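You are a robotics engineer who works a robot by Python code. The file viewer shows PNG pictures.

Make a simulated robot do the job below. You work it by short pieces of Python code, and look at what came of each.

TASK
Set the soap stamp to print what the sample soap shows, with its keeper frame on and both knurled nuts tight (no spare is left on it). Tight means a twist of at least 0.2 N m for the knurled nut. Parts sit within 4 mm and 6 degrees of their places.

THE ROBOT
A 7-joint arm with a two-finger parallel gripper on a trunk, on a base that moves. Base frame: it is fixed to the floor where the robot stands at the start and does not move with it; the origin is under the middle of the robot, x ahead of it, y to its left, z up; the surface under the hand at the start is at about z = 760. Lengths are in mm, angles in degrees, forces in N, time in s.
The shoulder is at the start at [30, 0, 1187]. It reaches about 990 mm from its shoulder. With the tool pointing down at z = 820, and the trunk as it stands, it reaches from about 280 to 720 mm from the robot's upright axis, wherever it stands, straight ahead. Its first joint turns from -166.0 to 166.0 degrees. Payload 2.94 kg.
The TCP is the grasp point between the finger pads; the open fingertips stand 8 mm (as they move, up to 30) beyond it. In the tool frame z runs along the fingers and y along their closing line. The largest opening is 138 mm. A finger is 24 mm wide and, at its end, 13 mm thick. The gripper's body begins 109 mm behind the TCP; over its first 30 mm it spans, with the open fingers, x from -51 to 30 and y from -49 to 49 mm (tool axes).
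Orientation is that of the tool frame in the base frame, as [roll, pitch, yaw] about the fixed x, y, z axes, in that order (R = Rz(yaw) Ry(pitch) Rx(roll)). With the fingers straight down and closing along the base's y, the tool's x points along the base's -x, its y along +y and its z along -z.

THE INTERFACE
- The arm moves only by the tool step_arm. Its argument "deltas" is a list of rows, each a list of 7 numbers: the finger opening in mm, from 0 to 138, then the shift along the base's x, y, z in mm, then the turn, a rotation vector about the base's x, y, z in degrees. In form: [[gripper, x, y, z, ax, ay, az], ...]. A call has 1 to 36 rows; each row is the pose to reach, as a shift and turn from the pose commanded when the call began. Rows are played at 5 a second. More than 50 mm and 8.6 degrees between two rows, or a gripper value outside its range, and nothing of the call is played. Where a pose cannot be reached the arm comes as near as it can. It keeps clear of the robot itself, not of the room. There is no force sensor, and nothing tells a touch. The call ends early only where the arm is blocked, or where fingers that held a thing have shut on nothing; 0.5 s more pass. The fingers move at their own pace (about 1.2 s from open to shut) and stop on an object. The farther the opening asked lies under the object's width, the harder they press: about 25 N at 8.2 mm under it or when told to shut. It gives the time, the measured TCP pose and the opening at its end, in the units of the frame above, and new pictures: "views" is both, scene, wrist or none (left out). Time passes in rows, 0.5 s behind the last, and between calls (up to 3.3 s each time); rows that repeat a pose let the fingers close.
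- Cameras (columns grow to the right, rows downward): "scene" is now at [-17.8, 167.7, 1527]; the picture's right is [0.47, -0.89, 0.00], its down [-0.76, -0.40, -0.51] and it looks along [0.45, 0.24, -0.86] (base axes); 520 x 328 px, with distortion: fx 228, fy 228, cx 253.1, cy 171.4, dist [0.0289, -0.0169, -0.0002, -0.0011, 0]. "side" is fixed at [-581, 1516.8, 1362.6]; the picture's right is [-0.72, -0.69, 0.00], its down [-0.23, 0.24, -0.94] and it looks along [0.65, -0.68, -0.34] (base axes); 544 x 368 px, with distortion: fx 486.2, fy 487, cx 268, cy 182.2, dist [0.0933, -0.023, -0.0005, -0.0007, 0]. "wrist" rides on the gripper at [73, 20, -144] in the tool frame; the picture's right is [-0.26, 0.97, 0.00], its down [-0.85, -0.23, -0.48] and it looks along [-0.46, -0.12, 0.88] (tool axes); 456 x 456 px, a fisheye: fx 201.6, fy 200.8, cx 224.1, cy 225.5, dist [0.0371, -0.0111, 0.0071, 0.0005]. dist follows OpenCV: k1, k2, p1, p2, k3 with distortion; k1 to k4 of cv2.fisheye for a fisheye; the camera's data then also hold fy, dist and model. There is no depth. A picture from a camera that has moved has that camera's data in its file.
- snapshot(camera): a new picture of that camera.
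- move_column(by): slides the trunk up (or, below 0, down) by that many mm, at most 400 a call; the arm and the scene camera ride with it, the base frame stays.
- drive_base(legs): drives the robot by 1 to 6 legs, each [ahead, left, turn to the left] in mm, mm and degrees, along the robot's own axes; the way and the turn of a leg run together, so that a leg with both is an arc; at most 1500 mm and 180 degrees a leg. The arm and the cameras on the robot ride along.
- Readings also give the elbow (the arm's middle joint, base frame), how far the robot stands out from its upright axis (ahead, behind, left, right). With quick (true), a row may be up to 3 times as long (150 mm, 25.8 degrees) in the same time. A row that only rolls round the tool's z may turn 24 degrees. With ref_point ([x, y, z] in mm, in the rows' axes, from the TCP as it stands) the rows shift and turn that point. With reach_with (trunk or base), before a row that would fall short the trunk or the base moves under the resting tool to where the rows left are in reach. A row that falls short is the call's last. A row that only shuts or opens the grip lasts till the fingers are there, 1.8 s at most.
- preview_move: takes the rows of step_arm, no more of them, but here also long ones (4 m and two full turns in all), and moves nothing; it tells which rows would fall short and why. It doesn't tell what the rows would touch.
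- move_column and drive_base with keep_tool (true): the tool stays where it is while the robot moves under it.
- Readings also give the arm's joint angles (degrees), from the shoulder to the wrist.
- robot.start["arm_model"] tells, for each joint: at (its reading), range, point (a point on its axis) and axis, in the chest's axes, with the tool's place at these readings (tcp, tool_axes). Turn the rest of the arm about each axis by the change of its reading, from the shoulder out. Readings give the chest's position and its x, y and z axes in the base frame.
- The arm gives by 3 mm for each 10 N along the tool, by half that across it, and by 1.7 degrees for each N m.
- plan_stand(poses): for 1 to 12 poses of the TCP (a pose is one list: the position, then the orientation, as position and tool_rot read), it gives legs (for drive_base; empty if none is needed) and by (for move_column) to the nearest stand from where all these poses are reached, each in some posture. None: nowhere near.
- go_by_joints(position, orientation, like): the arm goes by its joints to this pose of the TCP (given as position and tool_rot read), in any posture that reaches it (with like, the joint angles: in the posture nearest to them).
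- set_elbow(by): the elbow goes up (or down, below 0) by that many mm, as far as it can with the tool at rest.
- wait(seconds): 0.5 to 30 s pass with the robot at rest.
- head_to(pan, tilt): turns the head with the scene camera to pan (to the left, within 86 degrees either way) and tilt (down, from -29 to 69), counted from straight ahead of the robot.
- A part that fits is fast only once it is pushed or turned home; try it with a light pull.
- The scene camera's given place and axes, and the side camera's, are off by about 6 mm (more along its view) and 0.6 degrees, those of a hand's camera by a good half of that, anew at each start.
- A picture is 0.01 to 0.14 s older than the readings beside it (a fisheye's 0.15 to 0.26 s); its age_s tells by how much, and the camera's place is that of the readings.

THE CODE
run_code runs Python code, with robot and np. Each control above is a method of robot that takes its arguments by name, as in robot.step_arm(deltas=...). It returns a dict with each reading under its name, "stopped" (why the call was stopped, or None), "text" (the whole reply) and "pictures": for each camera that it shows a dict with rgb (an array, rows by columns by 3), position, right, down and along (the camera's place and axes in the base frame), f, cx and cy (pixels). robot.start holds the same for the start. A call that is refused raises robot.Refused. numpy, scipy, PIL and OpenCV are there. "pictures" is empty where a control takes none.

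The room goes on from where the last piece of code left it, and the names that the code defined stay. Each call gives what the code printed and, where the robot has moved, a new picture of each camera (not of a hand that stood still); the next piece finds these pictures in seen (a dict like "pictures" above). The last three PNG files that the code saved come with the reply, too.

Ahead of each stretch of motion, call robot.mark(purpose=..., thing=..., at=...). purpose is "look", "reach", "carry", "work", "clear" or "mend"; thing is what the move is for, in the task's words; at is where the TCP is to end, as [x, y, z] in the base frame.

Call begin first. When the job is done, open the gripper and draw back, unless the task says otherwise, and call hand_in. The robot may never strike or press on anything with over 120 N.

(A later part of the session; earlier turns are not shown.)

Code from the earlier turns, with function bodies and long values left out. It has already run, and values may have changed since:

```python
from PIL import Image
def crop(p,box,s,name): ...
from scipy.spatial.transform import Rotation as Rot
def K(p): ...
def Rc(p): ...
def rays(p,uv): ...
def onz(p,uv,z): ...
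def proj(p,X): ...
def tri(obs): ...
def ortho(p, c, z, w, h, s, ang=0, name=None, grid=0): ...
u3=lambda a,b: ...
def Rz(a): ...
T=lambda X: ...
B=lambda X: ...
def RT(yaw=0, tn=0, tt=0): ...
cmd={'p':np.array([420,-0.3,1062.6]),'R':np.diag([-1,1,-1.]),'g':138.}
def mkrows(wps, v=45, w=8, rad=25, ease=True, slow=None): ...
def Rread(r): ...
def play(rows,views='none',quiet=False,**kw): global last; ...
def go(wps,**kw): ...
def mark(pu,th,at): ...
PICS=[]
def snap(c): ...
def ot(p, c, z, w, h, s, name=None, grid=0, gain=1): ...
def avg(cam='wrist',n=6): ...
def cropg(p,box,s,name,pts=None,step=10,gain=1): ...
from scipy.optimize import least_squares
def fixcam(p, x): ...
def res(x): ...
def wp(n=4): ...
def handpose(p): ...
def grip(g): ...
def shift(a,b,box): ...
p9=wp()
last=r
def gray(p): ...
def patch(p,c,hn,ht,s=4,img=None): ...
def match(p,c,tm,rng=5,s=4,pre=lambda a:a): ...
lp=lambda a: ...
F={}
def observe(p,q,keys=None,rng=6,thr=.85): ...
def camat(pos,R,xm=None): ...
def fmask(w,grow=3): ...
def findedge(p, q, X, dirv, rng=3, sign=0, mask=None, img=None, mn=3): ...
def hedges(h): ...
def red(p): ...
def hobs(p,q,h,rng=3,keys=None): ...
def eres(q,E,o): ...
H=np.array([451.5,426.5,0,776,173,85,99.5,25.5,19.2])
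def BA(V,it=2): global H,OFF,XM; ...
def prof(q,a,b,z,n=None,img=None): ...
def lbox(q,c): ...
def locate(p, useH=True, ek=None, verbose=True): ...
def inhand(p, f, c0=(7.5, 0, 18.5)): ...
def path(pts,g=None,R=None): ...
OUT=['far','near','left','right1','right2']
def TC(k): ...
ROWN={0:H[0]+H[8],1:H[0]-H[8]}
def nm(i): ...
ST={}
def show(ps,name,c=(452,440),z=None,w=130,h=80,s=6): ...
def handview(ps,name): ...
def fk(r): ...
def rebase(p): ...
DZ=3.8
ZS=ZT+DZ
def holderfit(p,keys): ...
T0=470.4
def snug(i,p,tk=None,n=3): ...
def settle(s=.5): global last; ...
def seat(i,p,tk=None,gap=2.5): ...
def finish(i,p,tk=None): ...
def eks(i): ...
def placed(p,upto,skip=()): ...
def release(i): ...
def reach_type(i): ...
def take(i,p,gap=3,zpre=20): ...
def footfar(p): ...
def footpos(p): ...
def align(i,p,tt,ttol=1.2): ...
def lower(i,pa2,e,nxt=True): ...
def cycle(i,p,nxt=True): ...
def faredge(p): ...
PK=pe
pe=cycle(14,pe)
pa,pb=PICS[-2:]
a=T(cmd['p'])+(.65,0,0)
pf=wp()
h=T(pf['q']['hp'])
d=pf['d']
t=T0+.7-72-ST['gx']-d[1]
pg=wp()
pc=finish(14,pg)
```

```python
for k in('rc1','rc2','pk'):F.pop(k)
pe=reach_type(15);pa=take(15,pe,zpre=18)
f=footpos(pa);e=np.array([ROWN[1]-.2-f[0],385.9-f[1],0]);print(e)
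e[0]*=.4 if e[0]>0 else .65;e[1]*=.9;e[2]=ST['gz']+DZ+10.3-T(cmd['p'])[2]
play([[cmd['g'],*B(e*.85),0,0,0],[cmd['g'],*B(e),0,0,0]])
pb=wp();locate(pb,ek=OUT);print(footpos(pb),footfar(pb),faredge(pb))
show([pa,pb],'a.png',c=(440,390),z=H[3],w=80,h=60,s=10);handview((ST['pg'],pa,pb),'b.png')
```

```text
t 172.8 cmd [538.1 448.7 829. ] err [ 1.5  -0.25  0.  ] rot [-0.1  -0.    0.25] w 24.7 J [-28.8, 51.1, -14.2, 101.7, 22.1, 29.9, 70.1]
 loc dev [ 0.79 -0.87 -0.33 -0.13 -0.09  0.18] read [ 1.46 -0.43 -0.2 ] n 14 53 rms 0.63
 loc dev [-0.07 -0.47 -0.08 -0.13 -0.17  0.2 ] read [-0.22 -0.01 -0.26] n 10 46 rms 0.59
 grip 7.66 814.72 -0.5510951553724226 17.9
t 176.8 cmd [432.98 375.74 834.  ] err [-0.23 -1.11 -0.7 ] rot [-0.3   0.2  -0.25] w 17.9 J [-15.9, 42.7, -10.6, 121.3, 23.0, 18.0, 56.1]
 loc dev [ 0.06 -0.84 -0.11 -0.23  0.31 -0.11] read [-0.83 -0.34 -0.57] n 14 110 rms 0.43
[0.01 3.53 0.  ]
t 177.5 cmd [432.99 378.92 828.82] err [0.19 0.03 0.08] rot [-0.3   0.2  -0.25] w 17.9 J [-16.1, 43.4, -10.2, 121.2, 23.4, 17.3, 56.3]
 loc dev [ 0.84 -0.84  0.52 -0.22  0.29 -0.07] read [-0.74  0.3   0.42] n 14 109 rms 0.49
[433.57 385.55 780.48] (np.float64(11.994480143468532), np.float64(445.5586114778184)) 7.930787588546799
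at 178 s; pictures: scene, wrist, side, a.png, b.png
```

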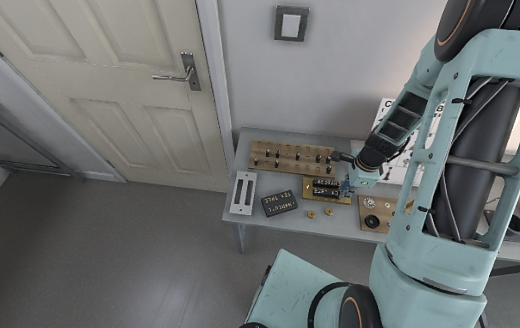

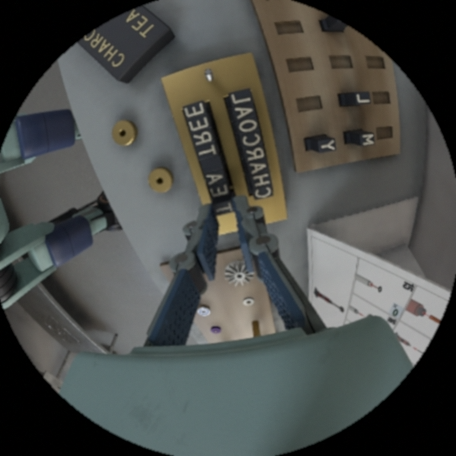

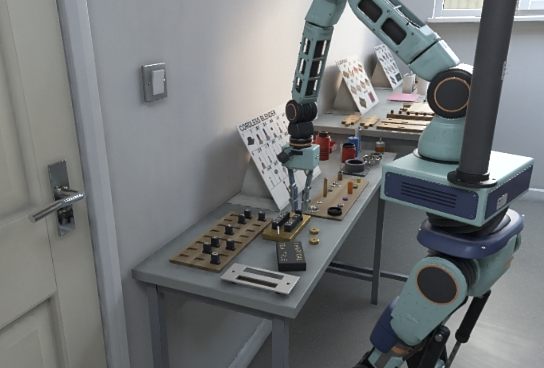

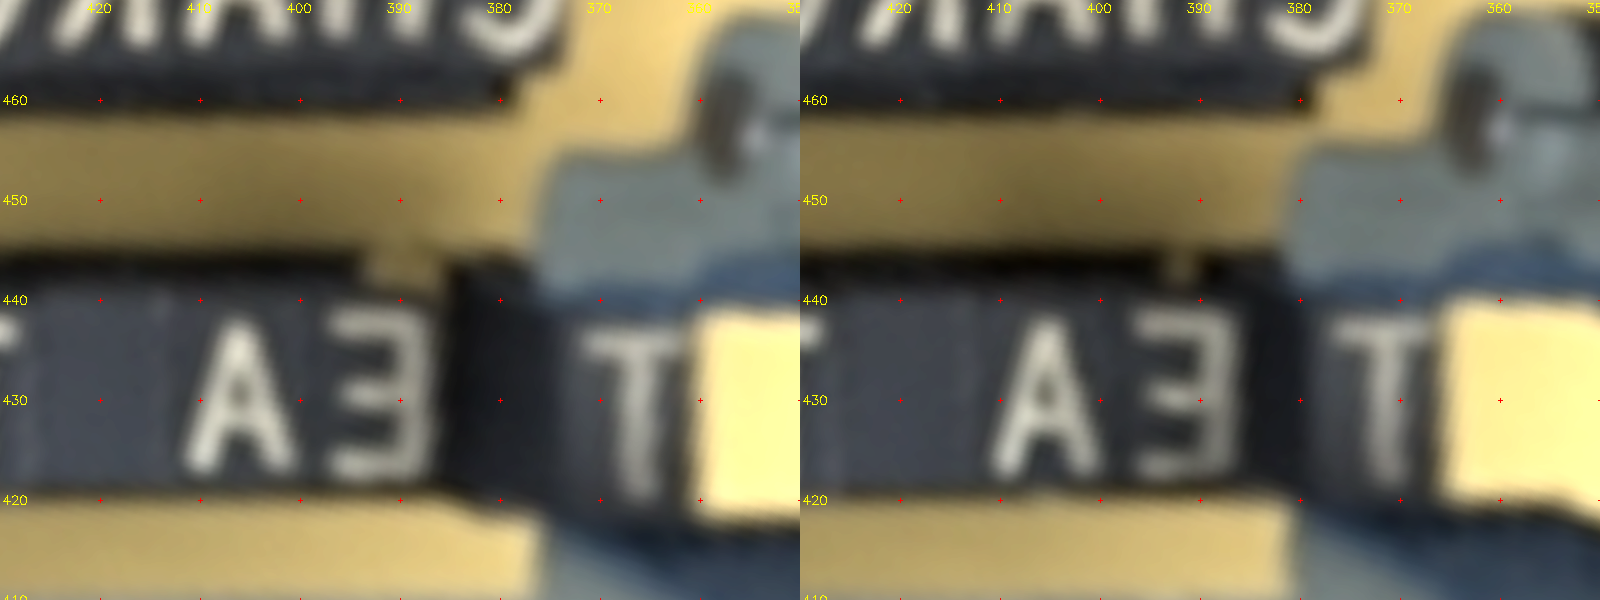

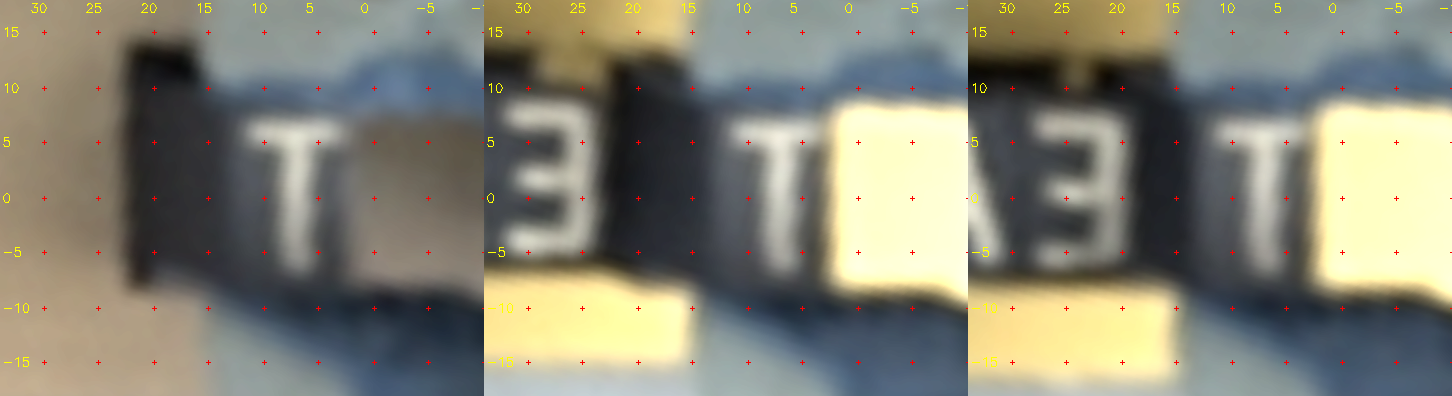

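```python
a=T(cmd['p'])+(-.95,.6,0)
path([a-(0,0,z) for z in(.3,1.5,3.3,5.8)])
pf=wp();locate(pf,ek=OUT);h=T(pf['q']['hp']);print(h,T(fk(last)),footpos(pf))
assert T(fk(last))[2]<824.4 and h[2]<825
path([(a[0],a[1],820.2),(a[0],a[1],817.9)])
pg=wp();locate(pg,ek=OUT);print(footpos(pg));assert footpos(pg)[2]<772.5
pc=release(15);placed(pc,15,True)
show([pf,pc],'a.png',c=(452,425));handview((pf,pg,pc),'b.png')
```

```text
t 178.8 cmd [432.04 379.52 823.02] err [ 1.02 -1.48  0.48] rot [-0.2  -0.1  -0.15] w 17.9 J [-15.7, 44.0, -9.6, 121.4, 23.7, 16.2, 56.1]
 loc dev [ 0.72 -0.51  2.83 -0.16  0.14 -0.09] read [ 0.61 -1.02  0.46] n 14 107 rms 0.61
[432.76 379.   825.86] [433.57 379.42 824.63] [432.63 386.53 777.01]
Traceback (most recent call last):
  File "code53", line 5, in <module>
    assert T(fk(last))[2]<824.4 and h[2]<825
           ^^^^^^^^^^^^^^^^^^^^^^^^^^^^^^^^^
AssertionError
at 179 s; pictures: scene, wrist, side
```

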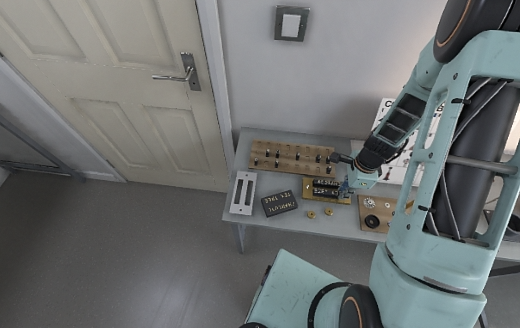

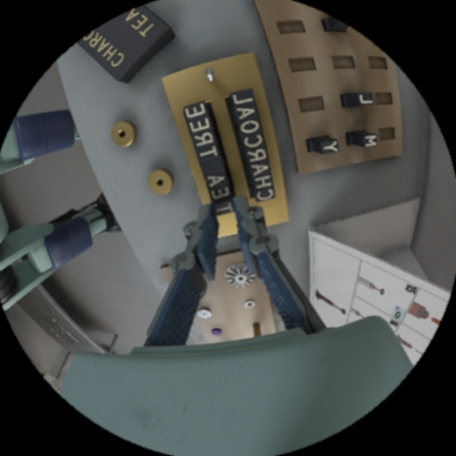

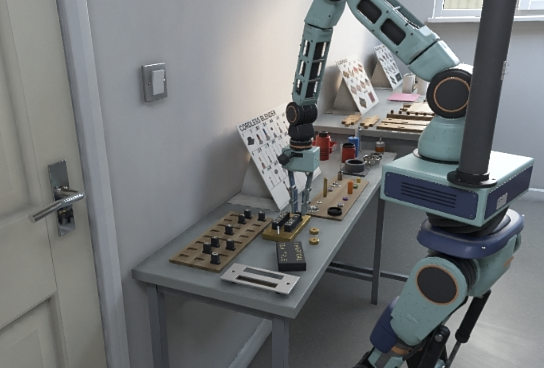

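```python
path([(a[0],a[1],821),(a[0],a[1],819.3),(a[0],a[1],818.6)])
pg=wp();locate(pg,ek=OUT);print(footpos(pg),T(fk(last)));assert footpos(pg)[2]<772.5
pc=release(15);placed(pc,15,True)
show([pg,pc],'a.png',c=(452,425));handview((pf,pg,pc),'b.png')
```

```text
t 179.6 cmd [432.04 379.52 818.6 ] err [ 2.02 -0.78 -0.5 ] rot [-0.1  -0.   -0.25] w 17.9 J [-15.2, 44.8, -9.1, 121.1, 23.9, 15.7, 55.8]
 loc dev [ 0.66 -0.26  1.44 -0.14  0.08 -0.11] read [ 0.74 -1.01  0.37] n 14 107 rms 0.43
[432.62 386.8  771.19] [433.74 379.35 819.44]
 loc dev [-1.14  0.11 -0.28 -0.1   0.08 -0.1 ] read [-1.82 -0.05 -0.69] n 14 106 rms 0.45
   E [-0.5 -0.4] 0.78;   E [-0.3 -0.3] 0.91;   R [-0.   0.4] 0.93;   T [-0.5  0.4] 0.95;   A [0.3 0.1] 0.96;   E [1.1 0.7] 0.92;   T [-0.4  0.7] 0.89;
   L [0.2 0.2] 0.96;   A [-0.3 -0. ] 0.96;   O [0.2 0.5] 0.95;   C [-0.5  0.1] 0.95;   R [-0.2  0.6] 0.94;   A [0.4 0.1] 0.97;   H [0.7 0.5] 0.95;   C [-0.6  0.3] 0.82;   E [-0.5 -0.4] 0.78;   E [-0.3 -0.3] 0.91;   R [-0.   0.4] 0.93;   T [-0.5  0.4] 0.95;   A [0.3 0.1] 0.96;   E [1.1 0.7] 0.92;   T [-0.4  0.7] 0.89;
at 180 s; pictures: scene, wrist, side, a.png, b.png
```

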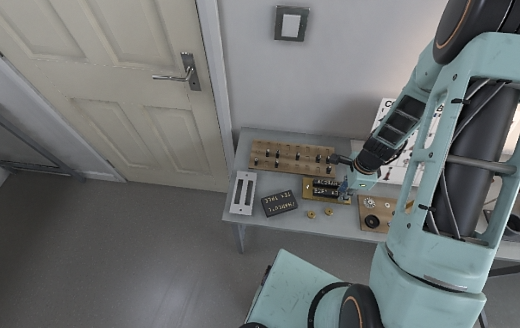

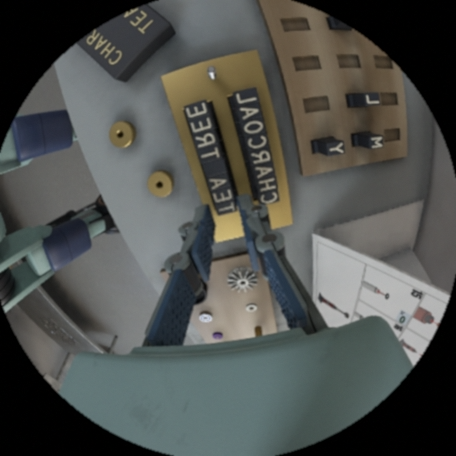

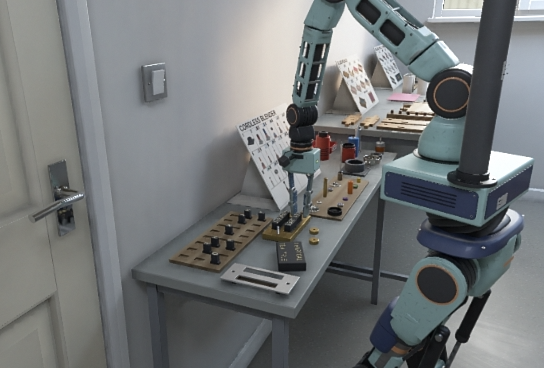

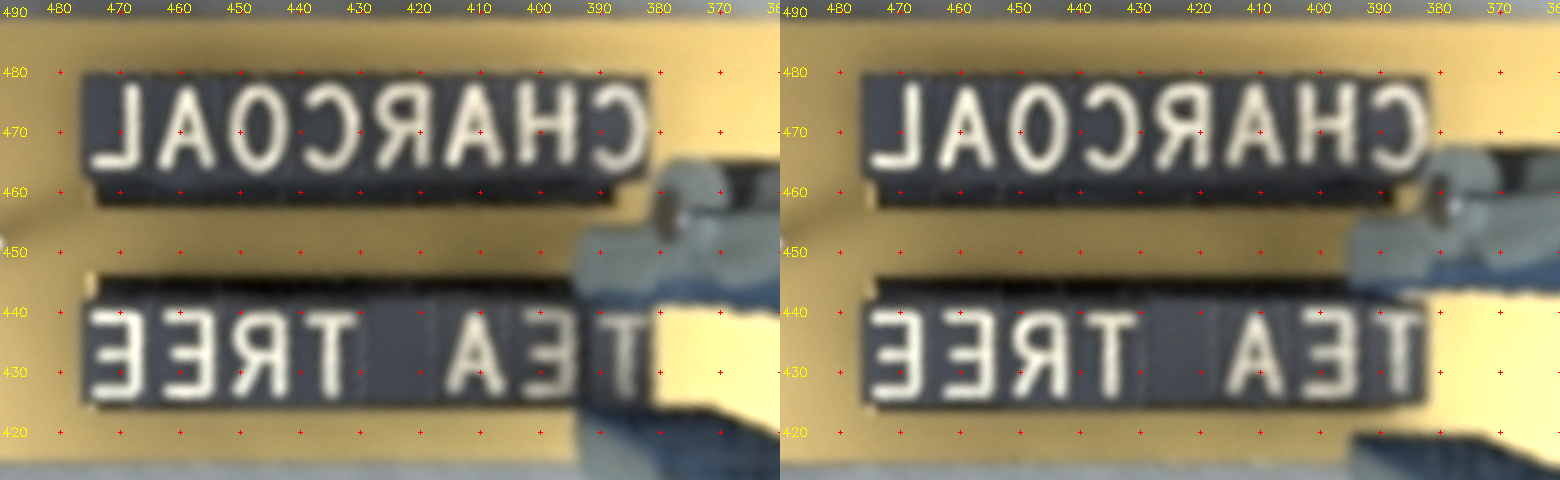

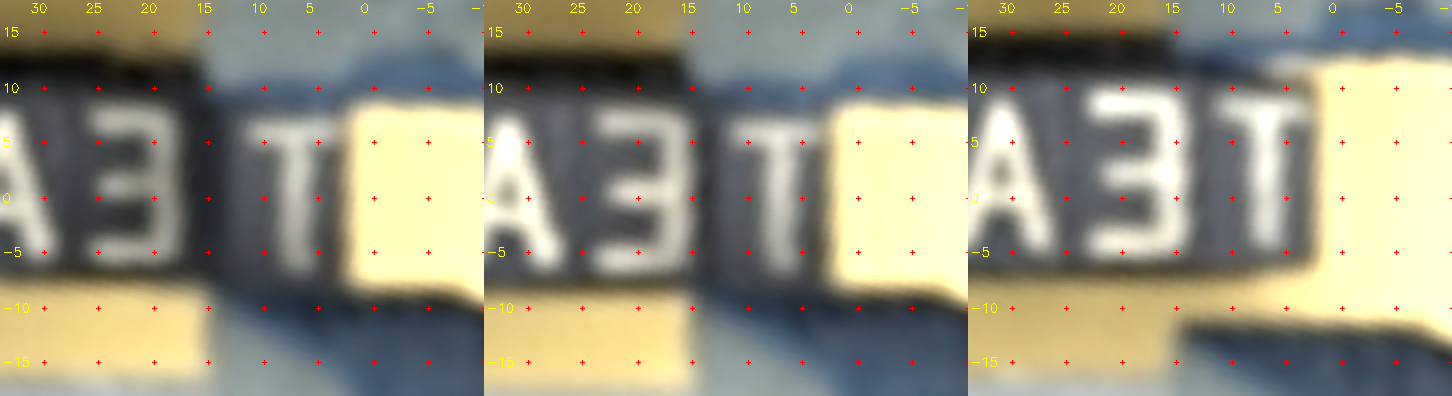

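```python
PSET=pc
for k in(0,1,2,3,5,6):
    c=np.array([ROWN[1],T0-12*k,ZS]);F[f'q{k}']=dict(X=c,tm=np.maximum(patch(pc['q'],c,8,5),60),pre=lambda a:np.maximum(a,60))
pO=[p for p in PICS if 'q' in p and abs(p['read']['time_s']-49.2)<.01][0]
Image.fromarray(np.hstack([ot(p['q'],(400,722),778,130,210,4,None,20,1.1) for p in(p9,pO,PK)])).save('a.png')
crop(avg('side',12),(212,252,308,305),14,'b.png')
crop(avg('scene',12),(220,160,275,225),14,'c.png')
```

```text
at 180 s; pictures: a.png, b.png, c.png
```

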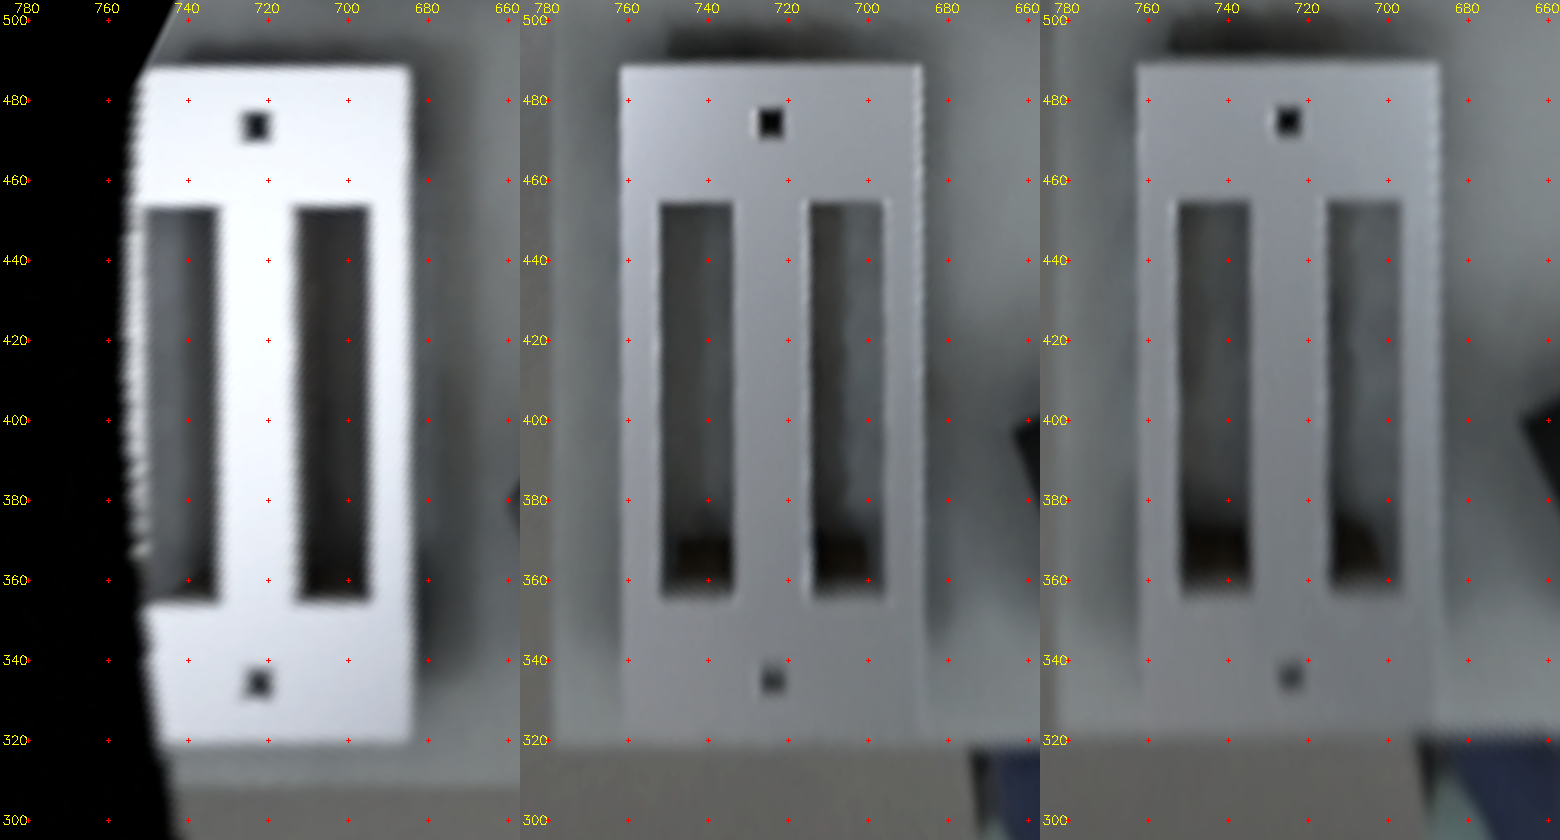

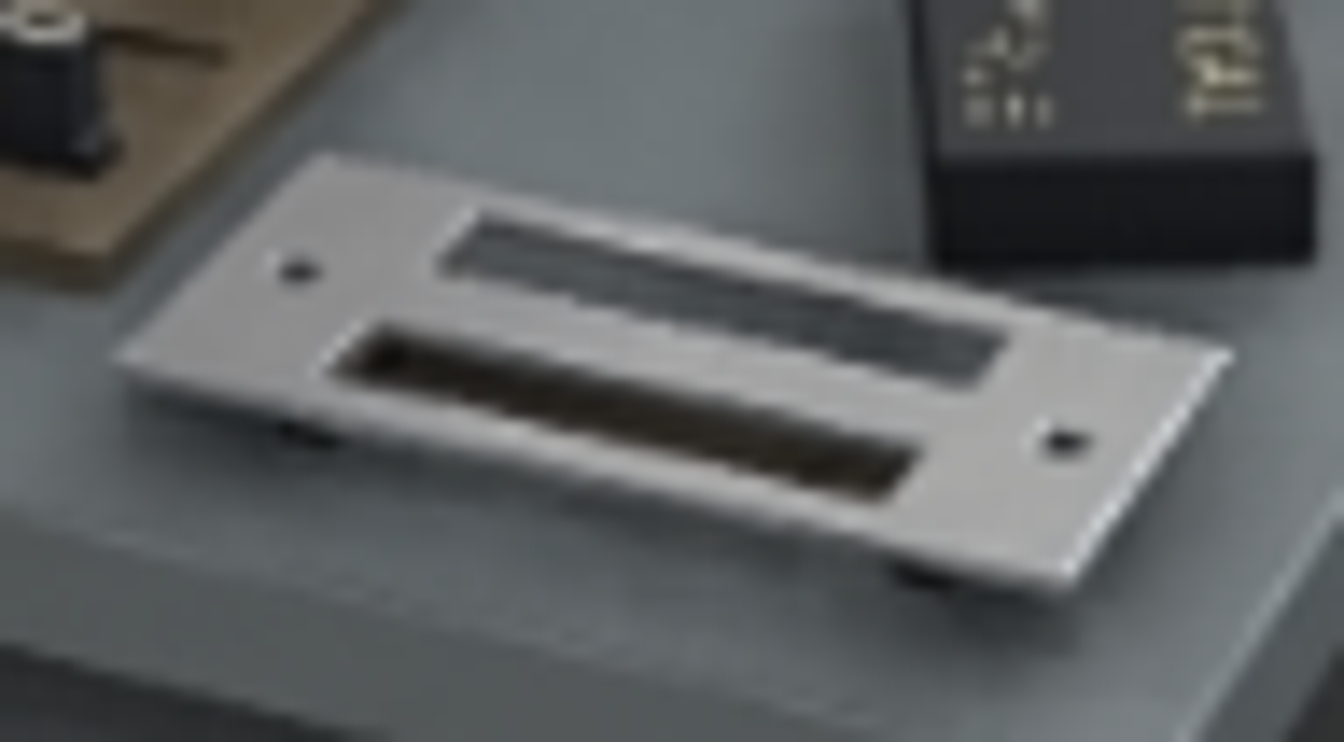

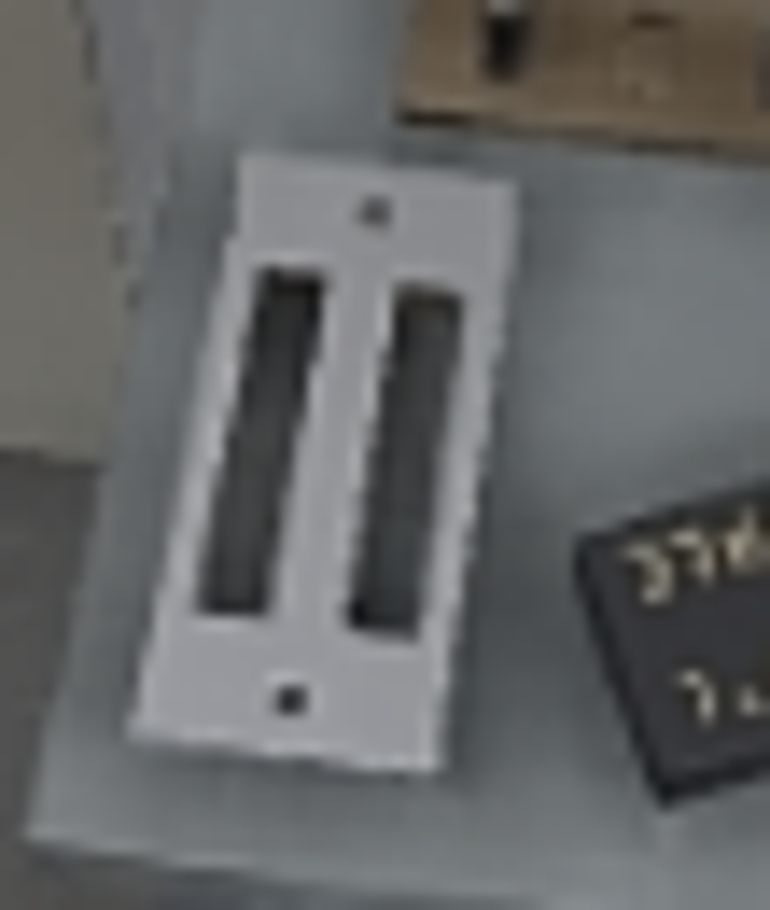

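```python
a=T(cmd['p']);mark('reach','keeper frame',(403,724.3,796))
go([((a[0],a[1],850),None,24),((403,724.3,850),RT(180),90),((403,724.3,812),None,90)],v=[20,44,14],rad=14)
pk=wp();locate(pk,ek=['left'])
ot(pk['q'],(400,722),776,150,210,5,'a.png',20,1.1)
tc=camat(np.zeros(3),np.eye(3));w=last['width']
cropg(pk,(150,170,310,270),8,'b.png',proj(tc,[[x,y*(w/2+.8),23] for x in(12,-12) for y in(-1,1)]),gain=1.4)
```

```text
t 184.1 cmd [403.  724.3 812. ] err [ 1.22 -0.48 -0.2 ] rot [-0.1  0.1 -0.2] w 90.1 J [-54.7, 48.2, 0.9, 112.1, -2.4, 19.8, 37.9]
 loc dev [ 0.58 -0.05 -0.05 -0.03  0.09 -0.28] read [ 0.96 -1.2   0.03] n 6 34 rms 0.77
at 184 s; pictures: scene, wrist, side, a.png, b.png
```

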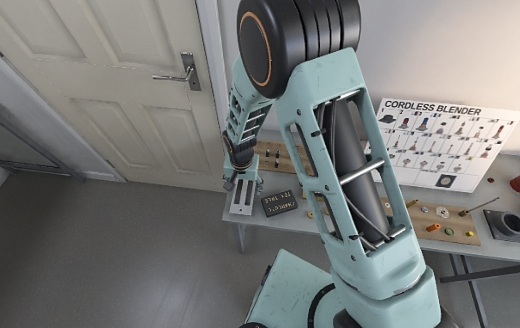

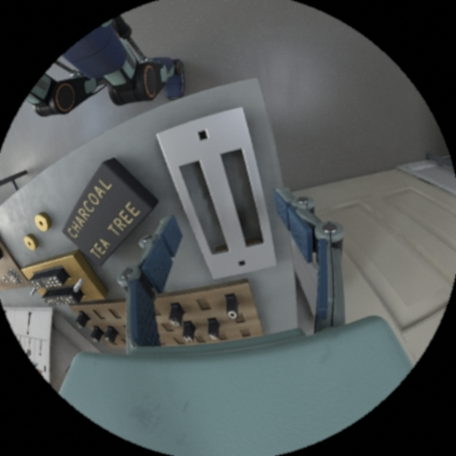

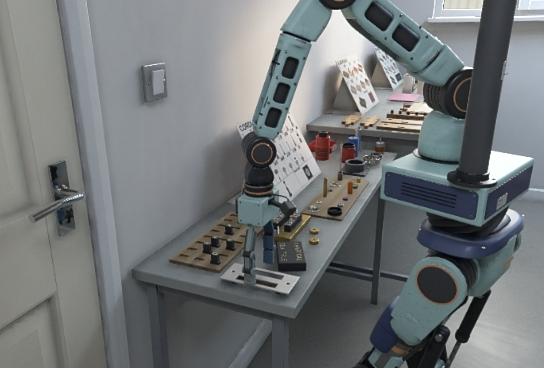

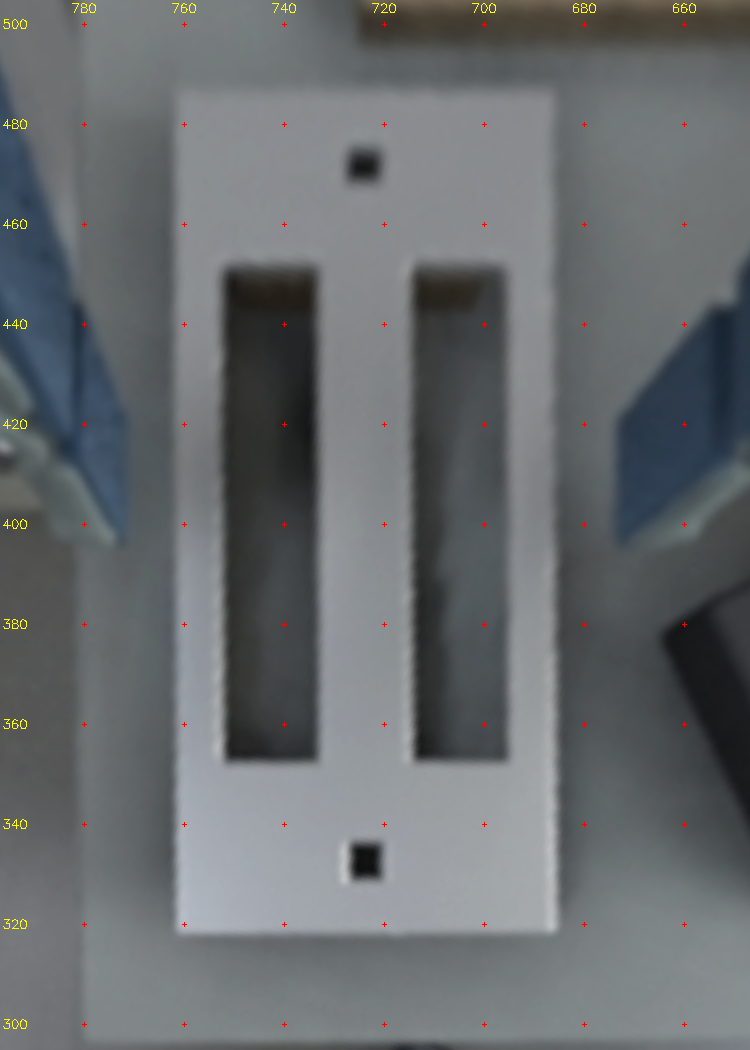

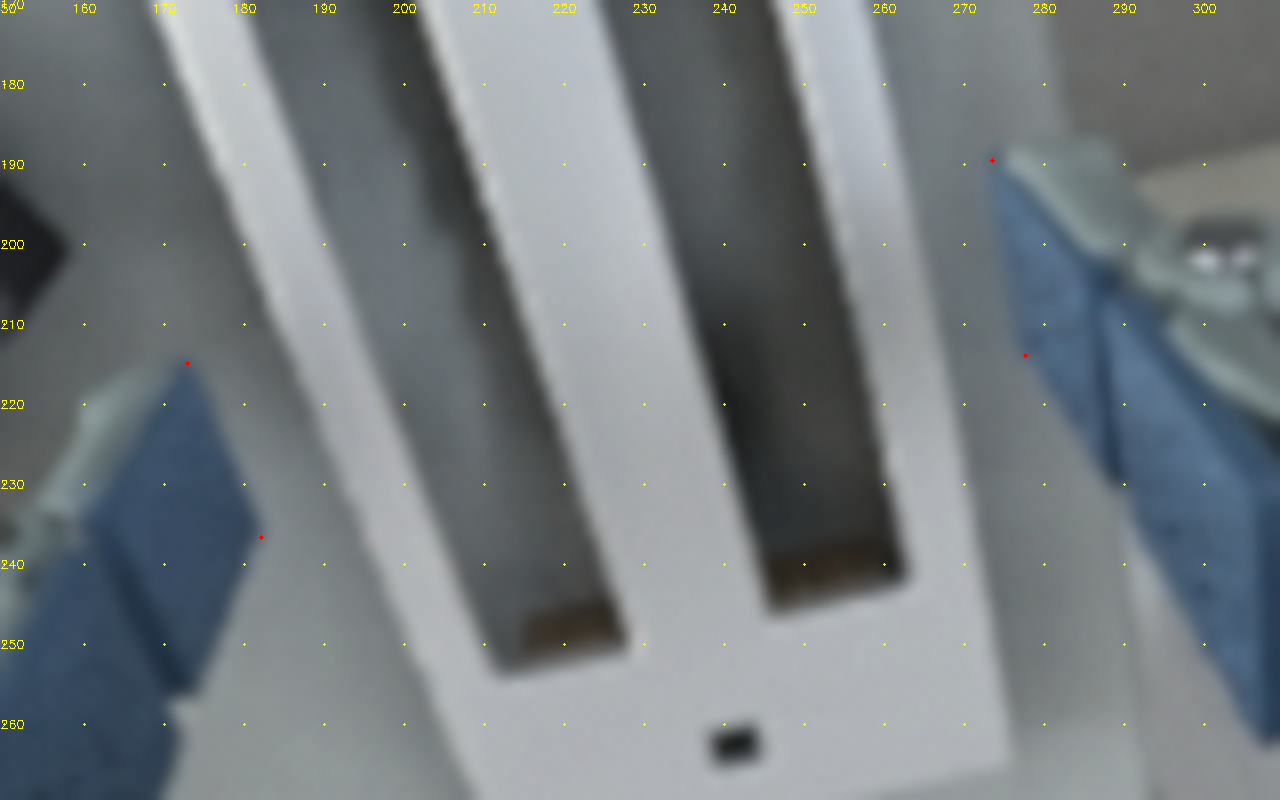

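```python
tg=np.array([402.3,723.5,797.2])
path([tg+(0,0,7),tg+(0,0,1.5),tg],g=84,R=RT(180.25))
pk1=wp();locate(pk1,ek=['left'])
r=grip(68);pk2=wp();locate(pk2,ek=['left'])
def kedges(k):
    # k: x,y,z of top, yaw, pitch, roll in the hand (hand drawn upright at yaw 90); L,W,window length, width, offset
    x,y,z,ya,pi,ro,L,Wd,sl,sw,of=k;R=Rot.from_rotvec([pi,ro,ya],degrees=True).as_matrix();c=np.array([y,x,-z]);E={}
    def seg(n_,a,b,d,n,dz=0): E[n_]=(np.linspace([a[0],a[1],dz],[b[0],b[1],dz],n)@R.T+c,R@np.array([d[0],d[1],0.]))
    seg('far',(Wd/2,-L/2+4),(Wd/2,L/2-4),(1,0),30);seg('near',(-Wd/2,-L/2+4),(-Wd/2,L/2-4),(-1,0),30)
    seg('left',(-Wd/2+4,L/2),(Wd/2-4,L/2),(0,1),20);seg('right',(-Wd/2+4,-L/2),(Wd/2-4,-L/2),(0,-1),16)
    for s in(-1,1):
        seg(f'sf{s}',(s*of+sw/2,-sl/2+8),(s*of+sw/2,sl/2-3),(-1,0),16,-3 if s>0 else 0);seg(f'sn{s}',(s*of-sw/2,-sl/2+8),(s*of-sw/2,sl/2-3),(1,0),16,-3)
        seg(f'sl{s}',(s*of-sw/2+3,sl/2),(s*of+sw/2-3,sl/2),(0,-1),6);seg(f'sr{s}',(s*of-sw/2+3,-sl/2),(s*of+sw/2-3,-sl/2),(0,1),6,-3)
    return E
def hq(p): return dict(rgb=p['rgb'],gray=gray(p),**camat(np.zeros(3),RT(90)))
def kfit(p,k0,free=6):
    q=hq(p);k=np.array(k0,float);m=fmask(p['read']['width'],1);bl=p['rgb'][...,2].astype(np.float32)
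    for rng in(3,2):
        eo={n_:findedge(p,q,X,d,rng,-1,m,bl,4) for n_,(X,d) in kedges(k).items()}
        def res(x):
            kk=np.r_[x,k[free:]];return np.r_[eres(q,kedges(kk),eo)/.3,(kk[10]-19)/.02]
        s=least_squares(res,k[:free],loss='soft_l1');k[:free]=s.x
    print(' keeper',k,len(s.fun),'rms %.2f'%np.sqrt(np.mean(s.fun**2)));return k
kk=kfit(pk,[1,-.7,35.6,0,0,0,169,76,99.5,19.5,19],11)
kk=kfit(pk1,np.r_[0,0,21,0,0,0,kk[6:]],11);kk=kfit(pk2,kk)
ot(hq(pk2),(0,0),-kk[2],200,110,6,'a.png',10,1.1)
```

```text
t 185.2 cmd [402.3 723.5 797.2] err [ 1.49 -0.27 -0.8 ] rot [-0.1  -0.   -0.05] w 84.2 J [-54.7, 50.5, 0.9, 111.4, -2.6, 18.2, 37.6]
 loc dev [ 0.59  0.59 -1.23  0.03  0.04 -0.03] read [ 1.2  -0.9  -0.59] n 6 36 rms 0.80
t 185.9 cmd [402.3 723.5 797.2] err [ 1.53 -0.18 -0.7 ] rot [-0.2  -0.   -0.05] w 75.8 J [-54.8, 50.5, 0.9, 111.4, -2.6, 18.3, 37.6]
 loc dev [ 0.77  0.7  -1.17 -0.02  0.03 -0.04] read [ 1.21 -0.8  -0.47] n 6 38 rms 0.83
 keeper [  0.69  -0.25  34.71   0.4    0.84   0.1  168.74  75.31 101.02  19.39  19.  ] 185 rms 0.67
 keeper [ -0.23   0.1   19.04  -0.05   0.84   0.1  169.53  75.5  101.67  19.46  19.  ] 181 rms 0.74
 keeper [ -0.1   -0.06  19.33  -0.05   0.9   -0.06 169.53  75.5  101.67  19.46  19.  ] 173 rms 0.76
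at 186 s; pictures: scene, wrist, side, a.png
```

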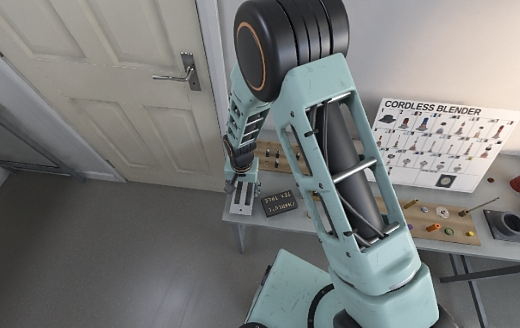

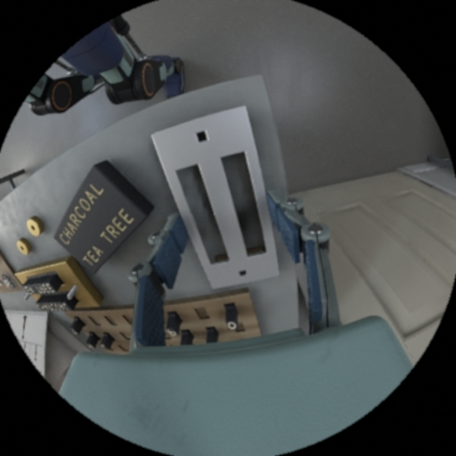

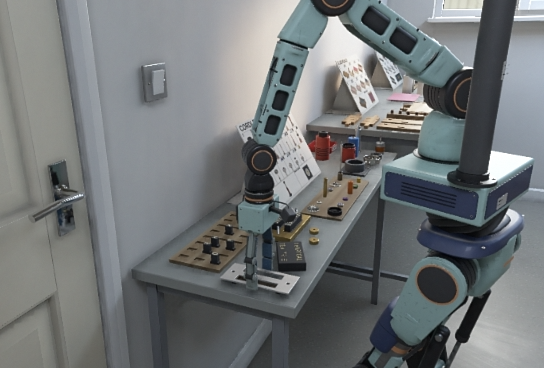

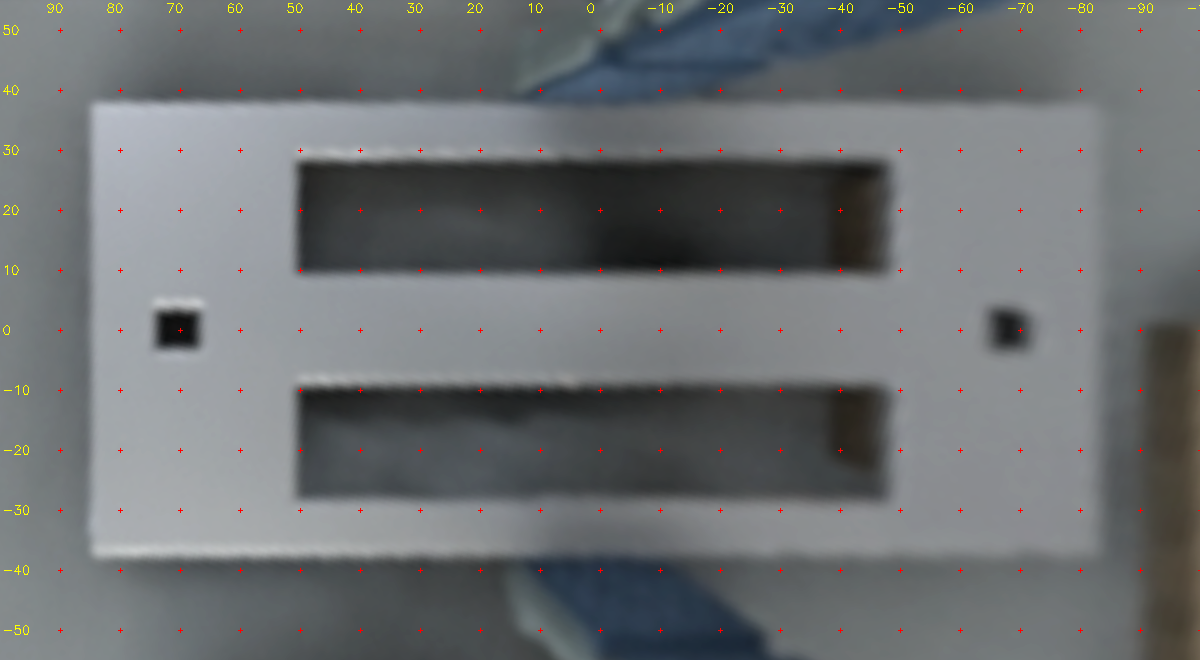

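```python
a=T(cmd['p']);mark('carry','keeper frame',(452,427.3,803))
go([((a[0],a[1],845),None,None),((452,427.5,848),RT(90.1,0.1,-.15),None),((452,427.5,827),None,None)],v=[16,36,9],w=7.5,rad=12)
pk3=wp();locate(pk3,useH=False);print(list(pk3['obs']));k3=kfit(pk3,kk)
ot(hq(pk3),(0,0),-kk[2],200,110,7,'a.png',10,1.1)
```

```text
t 190.1 cmd [452.  427.5 827. ] err [1.21 0.13 3.1 ] rot [-0.2  -0.15 -0.3 ] w 75.8 J [-23.7, 43.8, -10.7, 119.5, 24.0, 18.3, 63.2]
 loc dev [ 0.76 -0.32  2.74 -0.16 -0.2  -0.26] read [0.38 0.13 3.34] n 12 30 rms 0.54
[(1, 4), (1, 6), (1, 7), 's1', 's3', 's4', 'n1', 'p5', 'p6', 'q2', 'q3', 'q5']
 keeper [  0.14  -0.11  18.66  -0.11   0.76  -0.1  169.53  75.5  101.67  19.46  19.  ] 173 rms 2.06
at 190 s; pictures: scene, wrist, side, a.png
```

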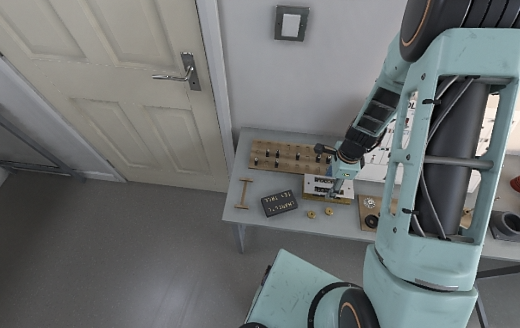

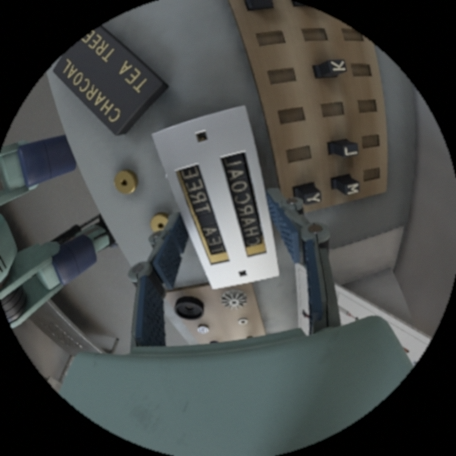

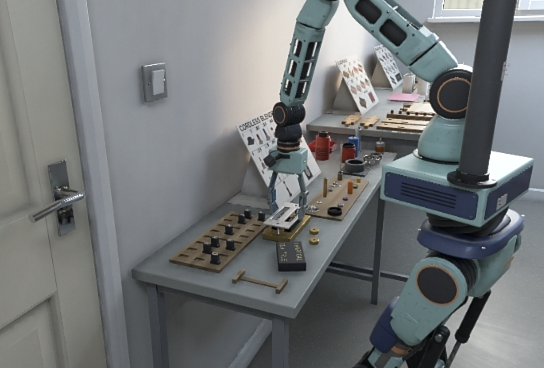

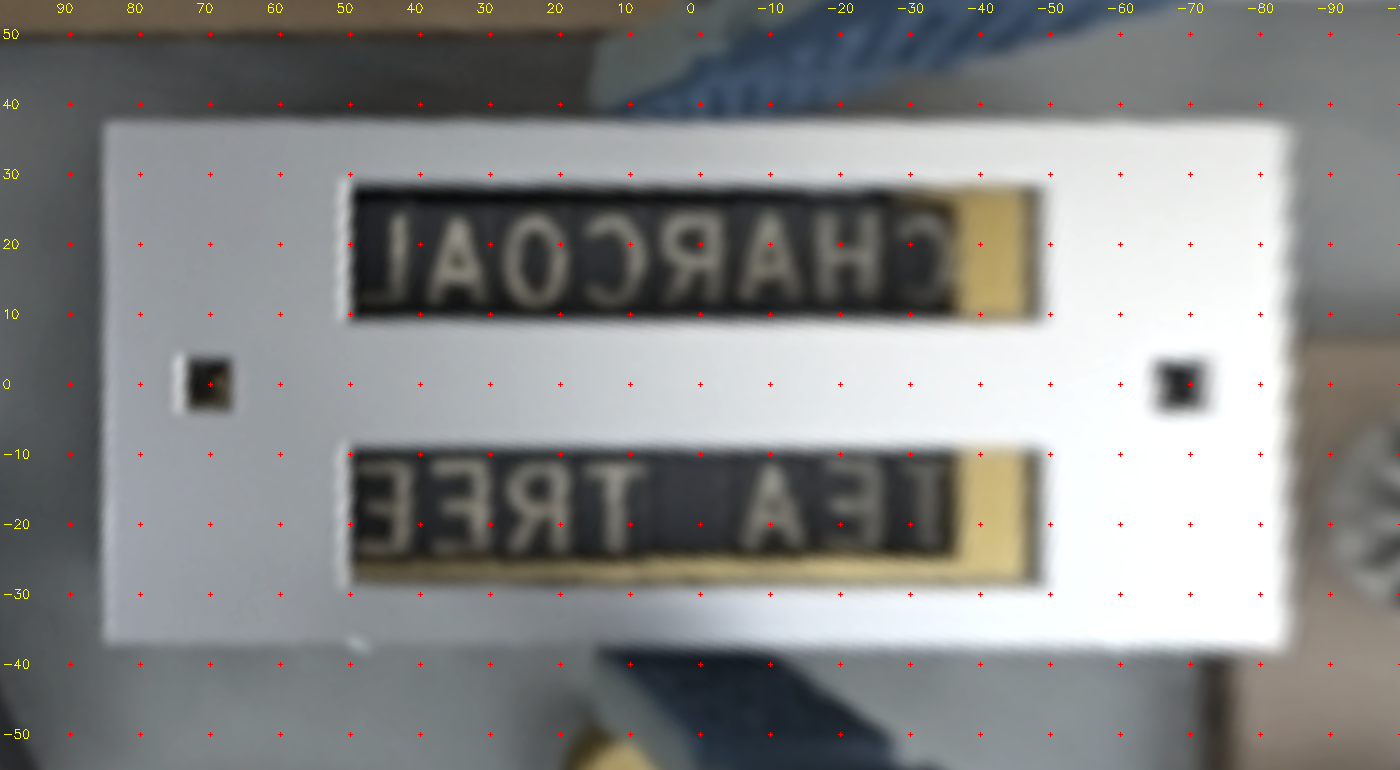

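```python
Rk=RT(90.3,0.2,0)
path([(451.4,427.8,825),(451.3,427.8,823.3),(451.3,427.8,823)],R=Rk)
pk4=wp();locate(pk4,useH=False)
def kpos(p,k=(0.05,-.08,22.5)):
    q=p['q'];return np.array([T(q['hp']+q['hR']@[k[0]+x,k[1]+x*.0014,k[2]]) for x in(70.3,-70.3)])
print(kpos(pk4))
ot(hq(pk4),(0,0),-kk[2],200,110,7,'a.png',10,1.3)
```

```text
t 191.2 cmd [451.3 427.8 823. ] err [ 0.51 -0.51  1.1 ] rot [-0.4  0.1 -0.1] w 75.8 J [-23.7, 44.8, -10.6, 119.1, 23.9, 18.3, 63.1]
 loc dev [ 0.44 -0.06  0.53 -0.32  0.18  0.1 ] read [0.52 0.19 1.34] n 19 44 rms 0.60
[[451.2  498.04 800.89]
 [451.98 357.45 801.18]]
at 191 s; pictures: scene, wrist, side, a.png
```

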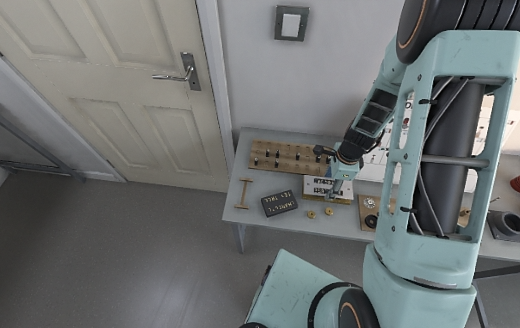

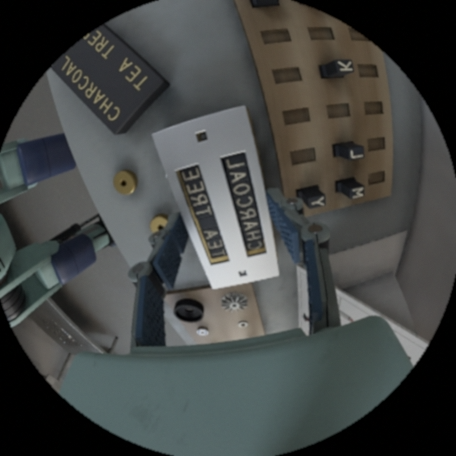

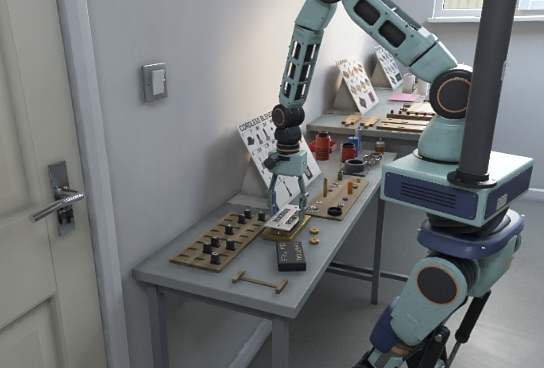

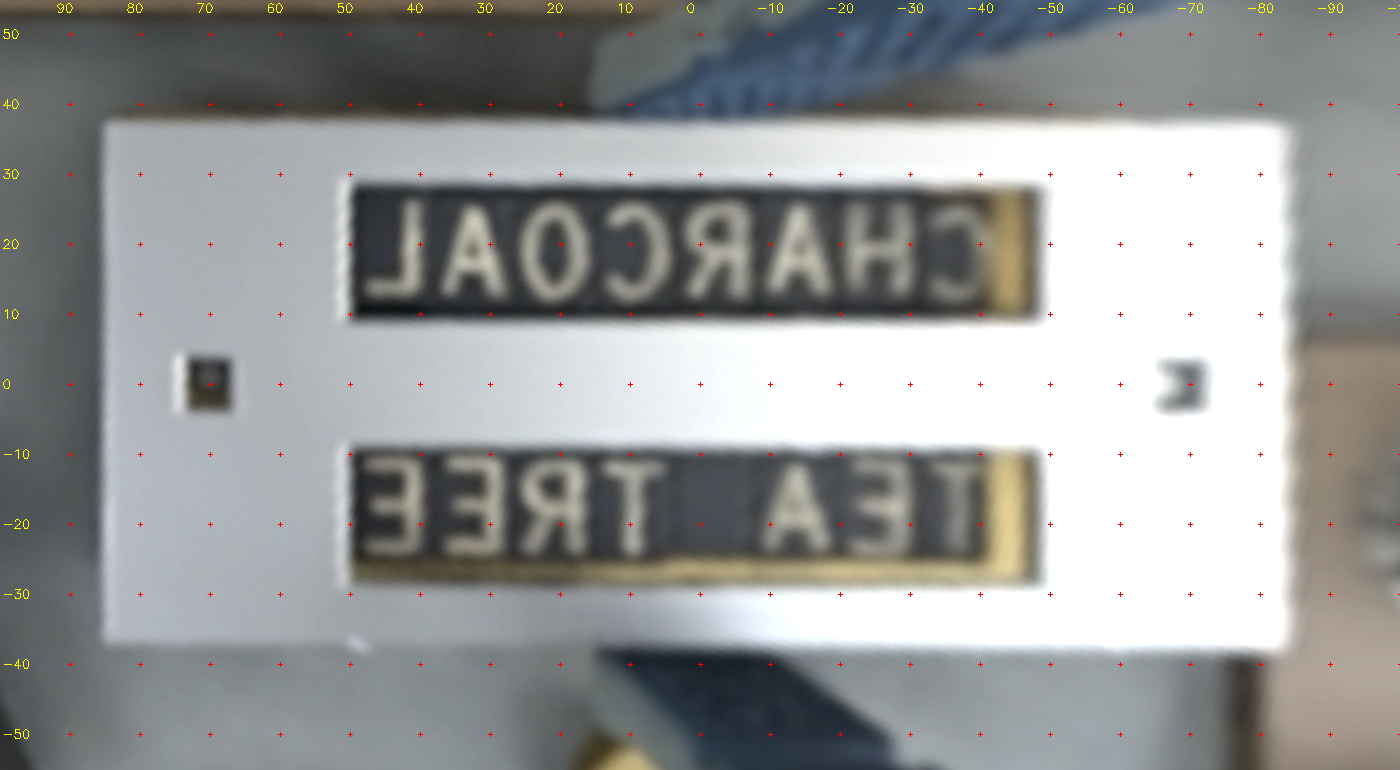

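```python
Rk=RT(90.18,0.3,-.05)
path([(451.45,427.6,z) for z in(822,820.5,819,817.5,817)],R=Rk)
pk5=wp();locate(pk5,useH=False);print(kpos(pk5),T(fk(last)))
for bx in[(150,100,255,150),(205,262,282,292)]:print(shift(pk4,pk5,bx))
ot(hq(pk5),(0,0),-kk[2],200,110,7,'a.png',10,1.3)
```

```text
t 192.4 cmd [451.45 427.6  817.  ] err [-1.12 -0.83  0.8 ] rot [0.1  0.25 0.12] w 75.8 J [-22.4, 45.7, -9.7, 118.7, 24.2, 17.7, 62.2]
 loc dev [ 0.21 -1.07  1.71  0.08  0.28  0.12] read [-0.87 -0.84  0.64] n 19 44 rms 0.65
[[451.22 497.03 796.68]
 [451.76 356.43 795.74]] [450.84 425.93 816.9 ]
[-0.08  0.06]
[-0.03 -0.13]
at 192 s; pictures: scene, wrist, side, a.png
```

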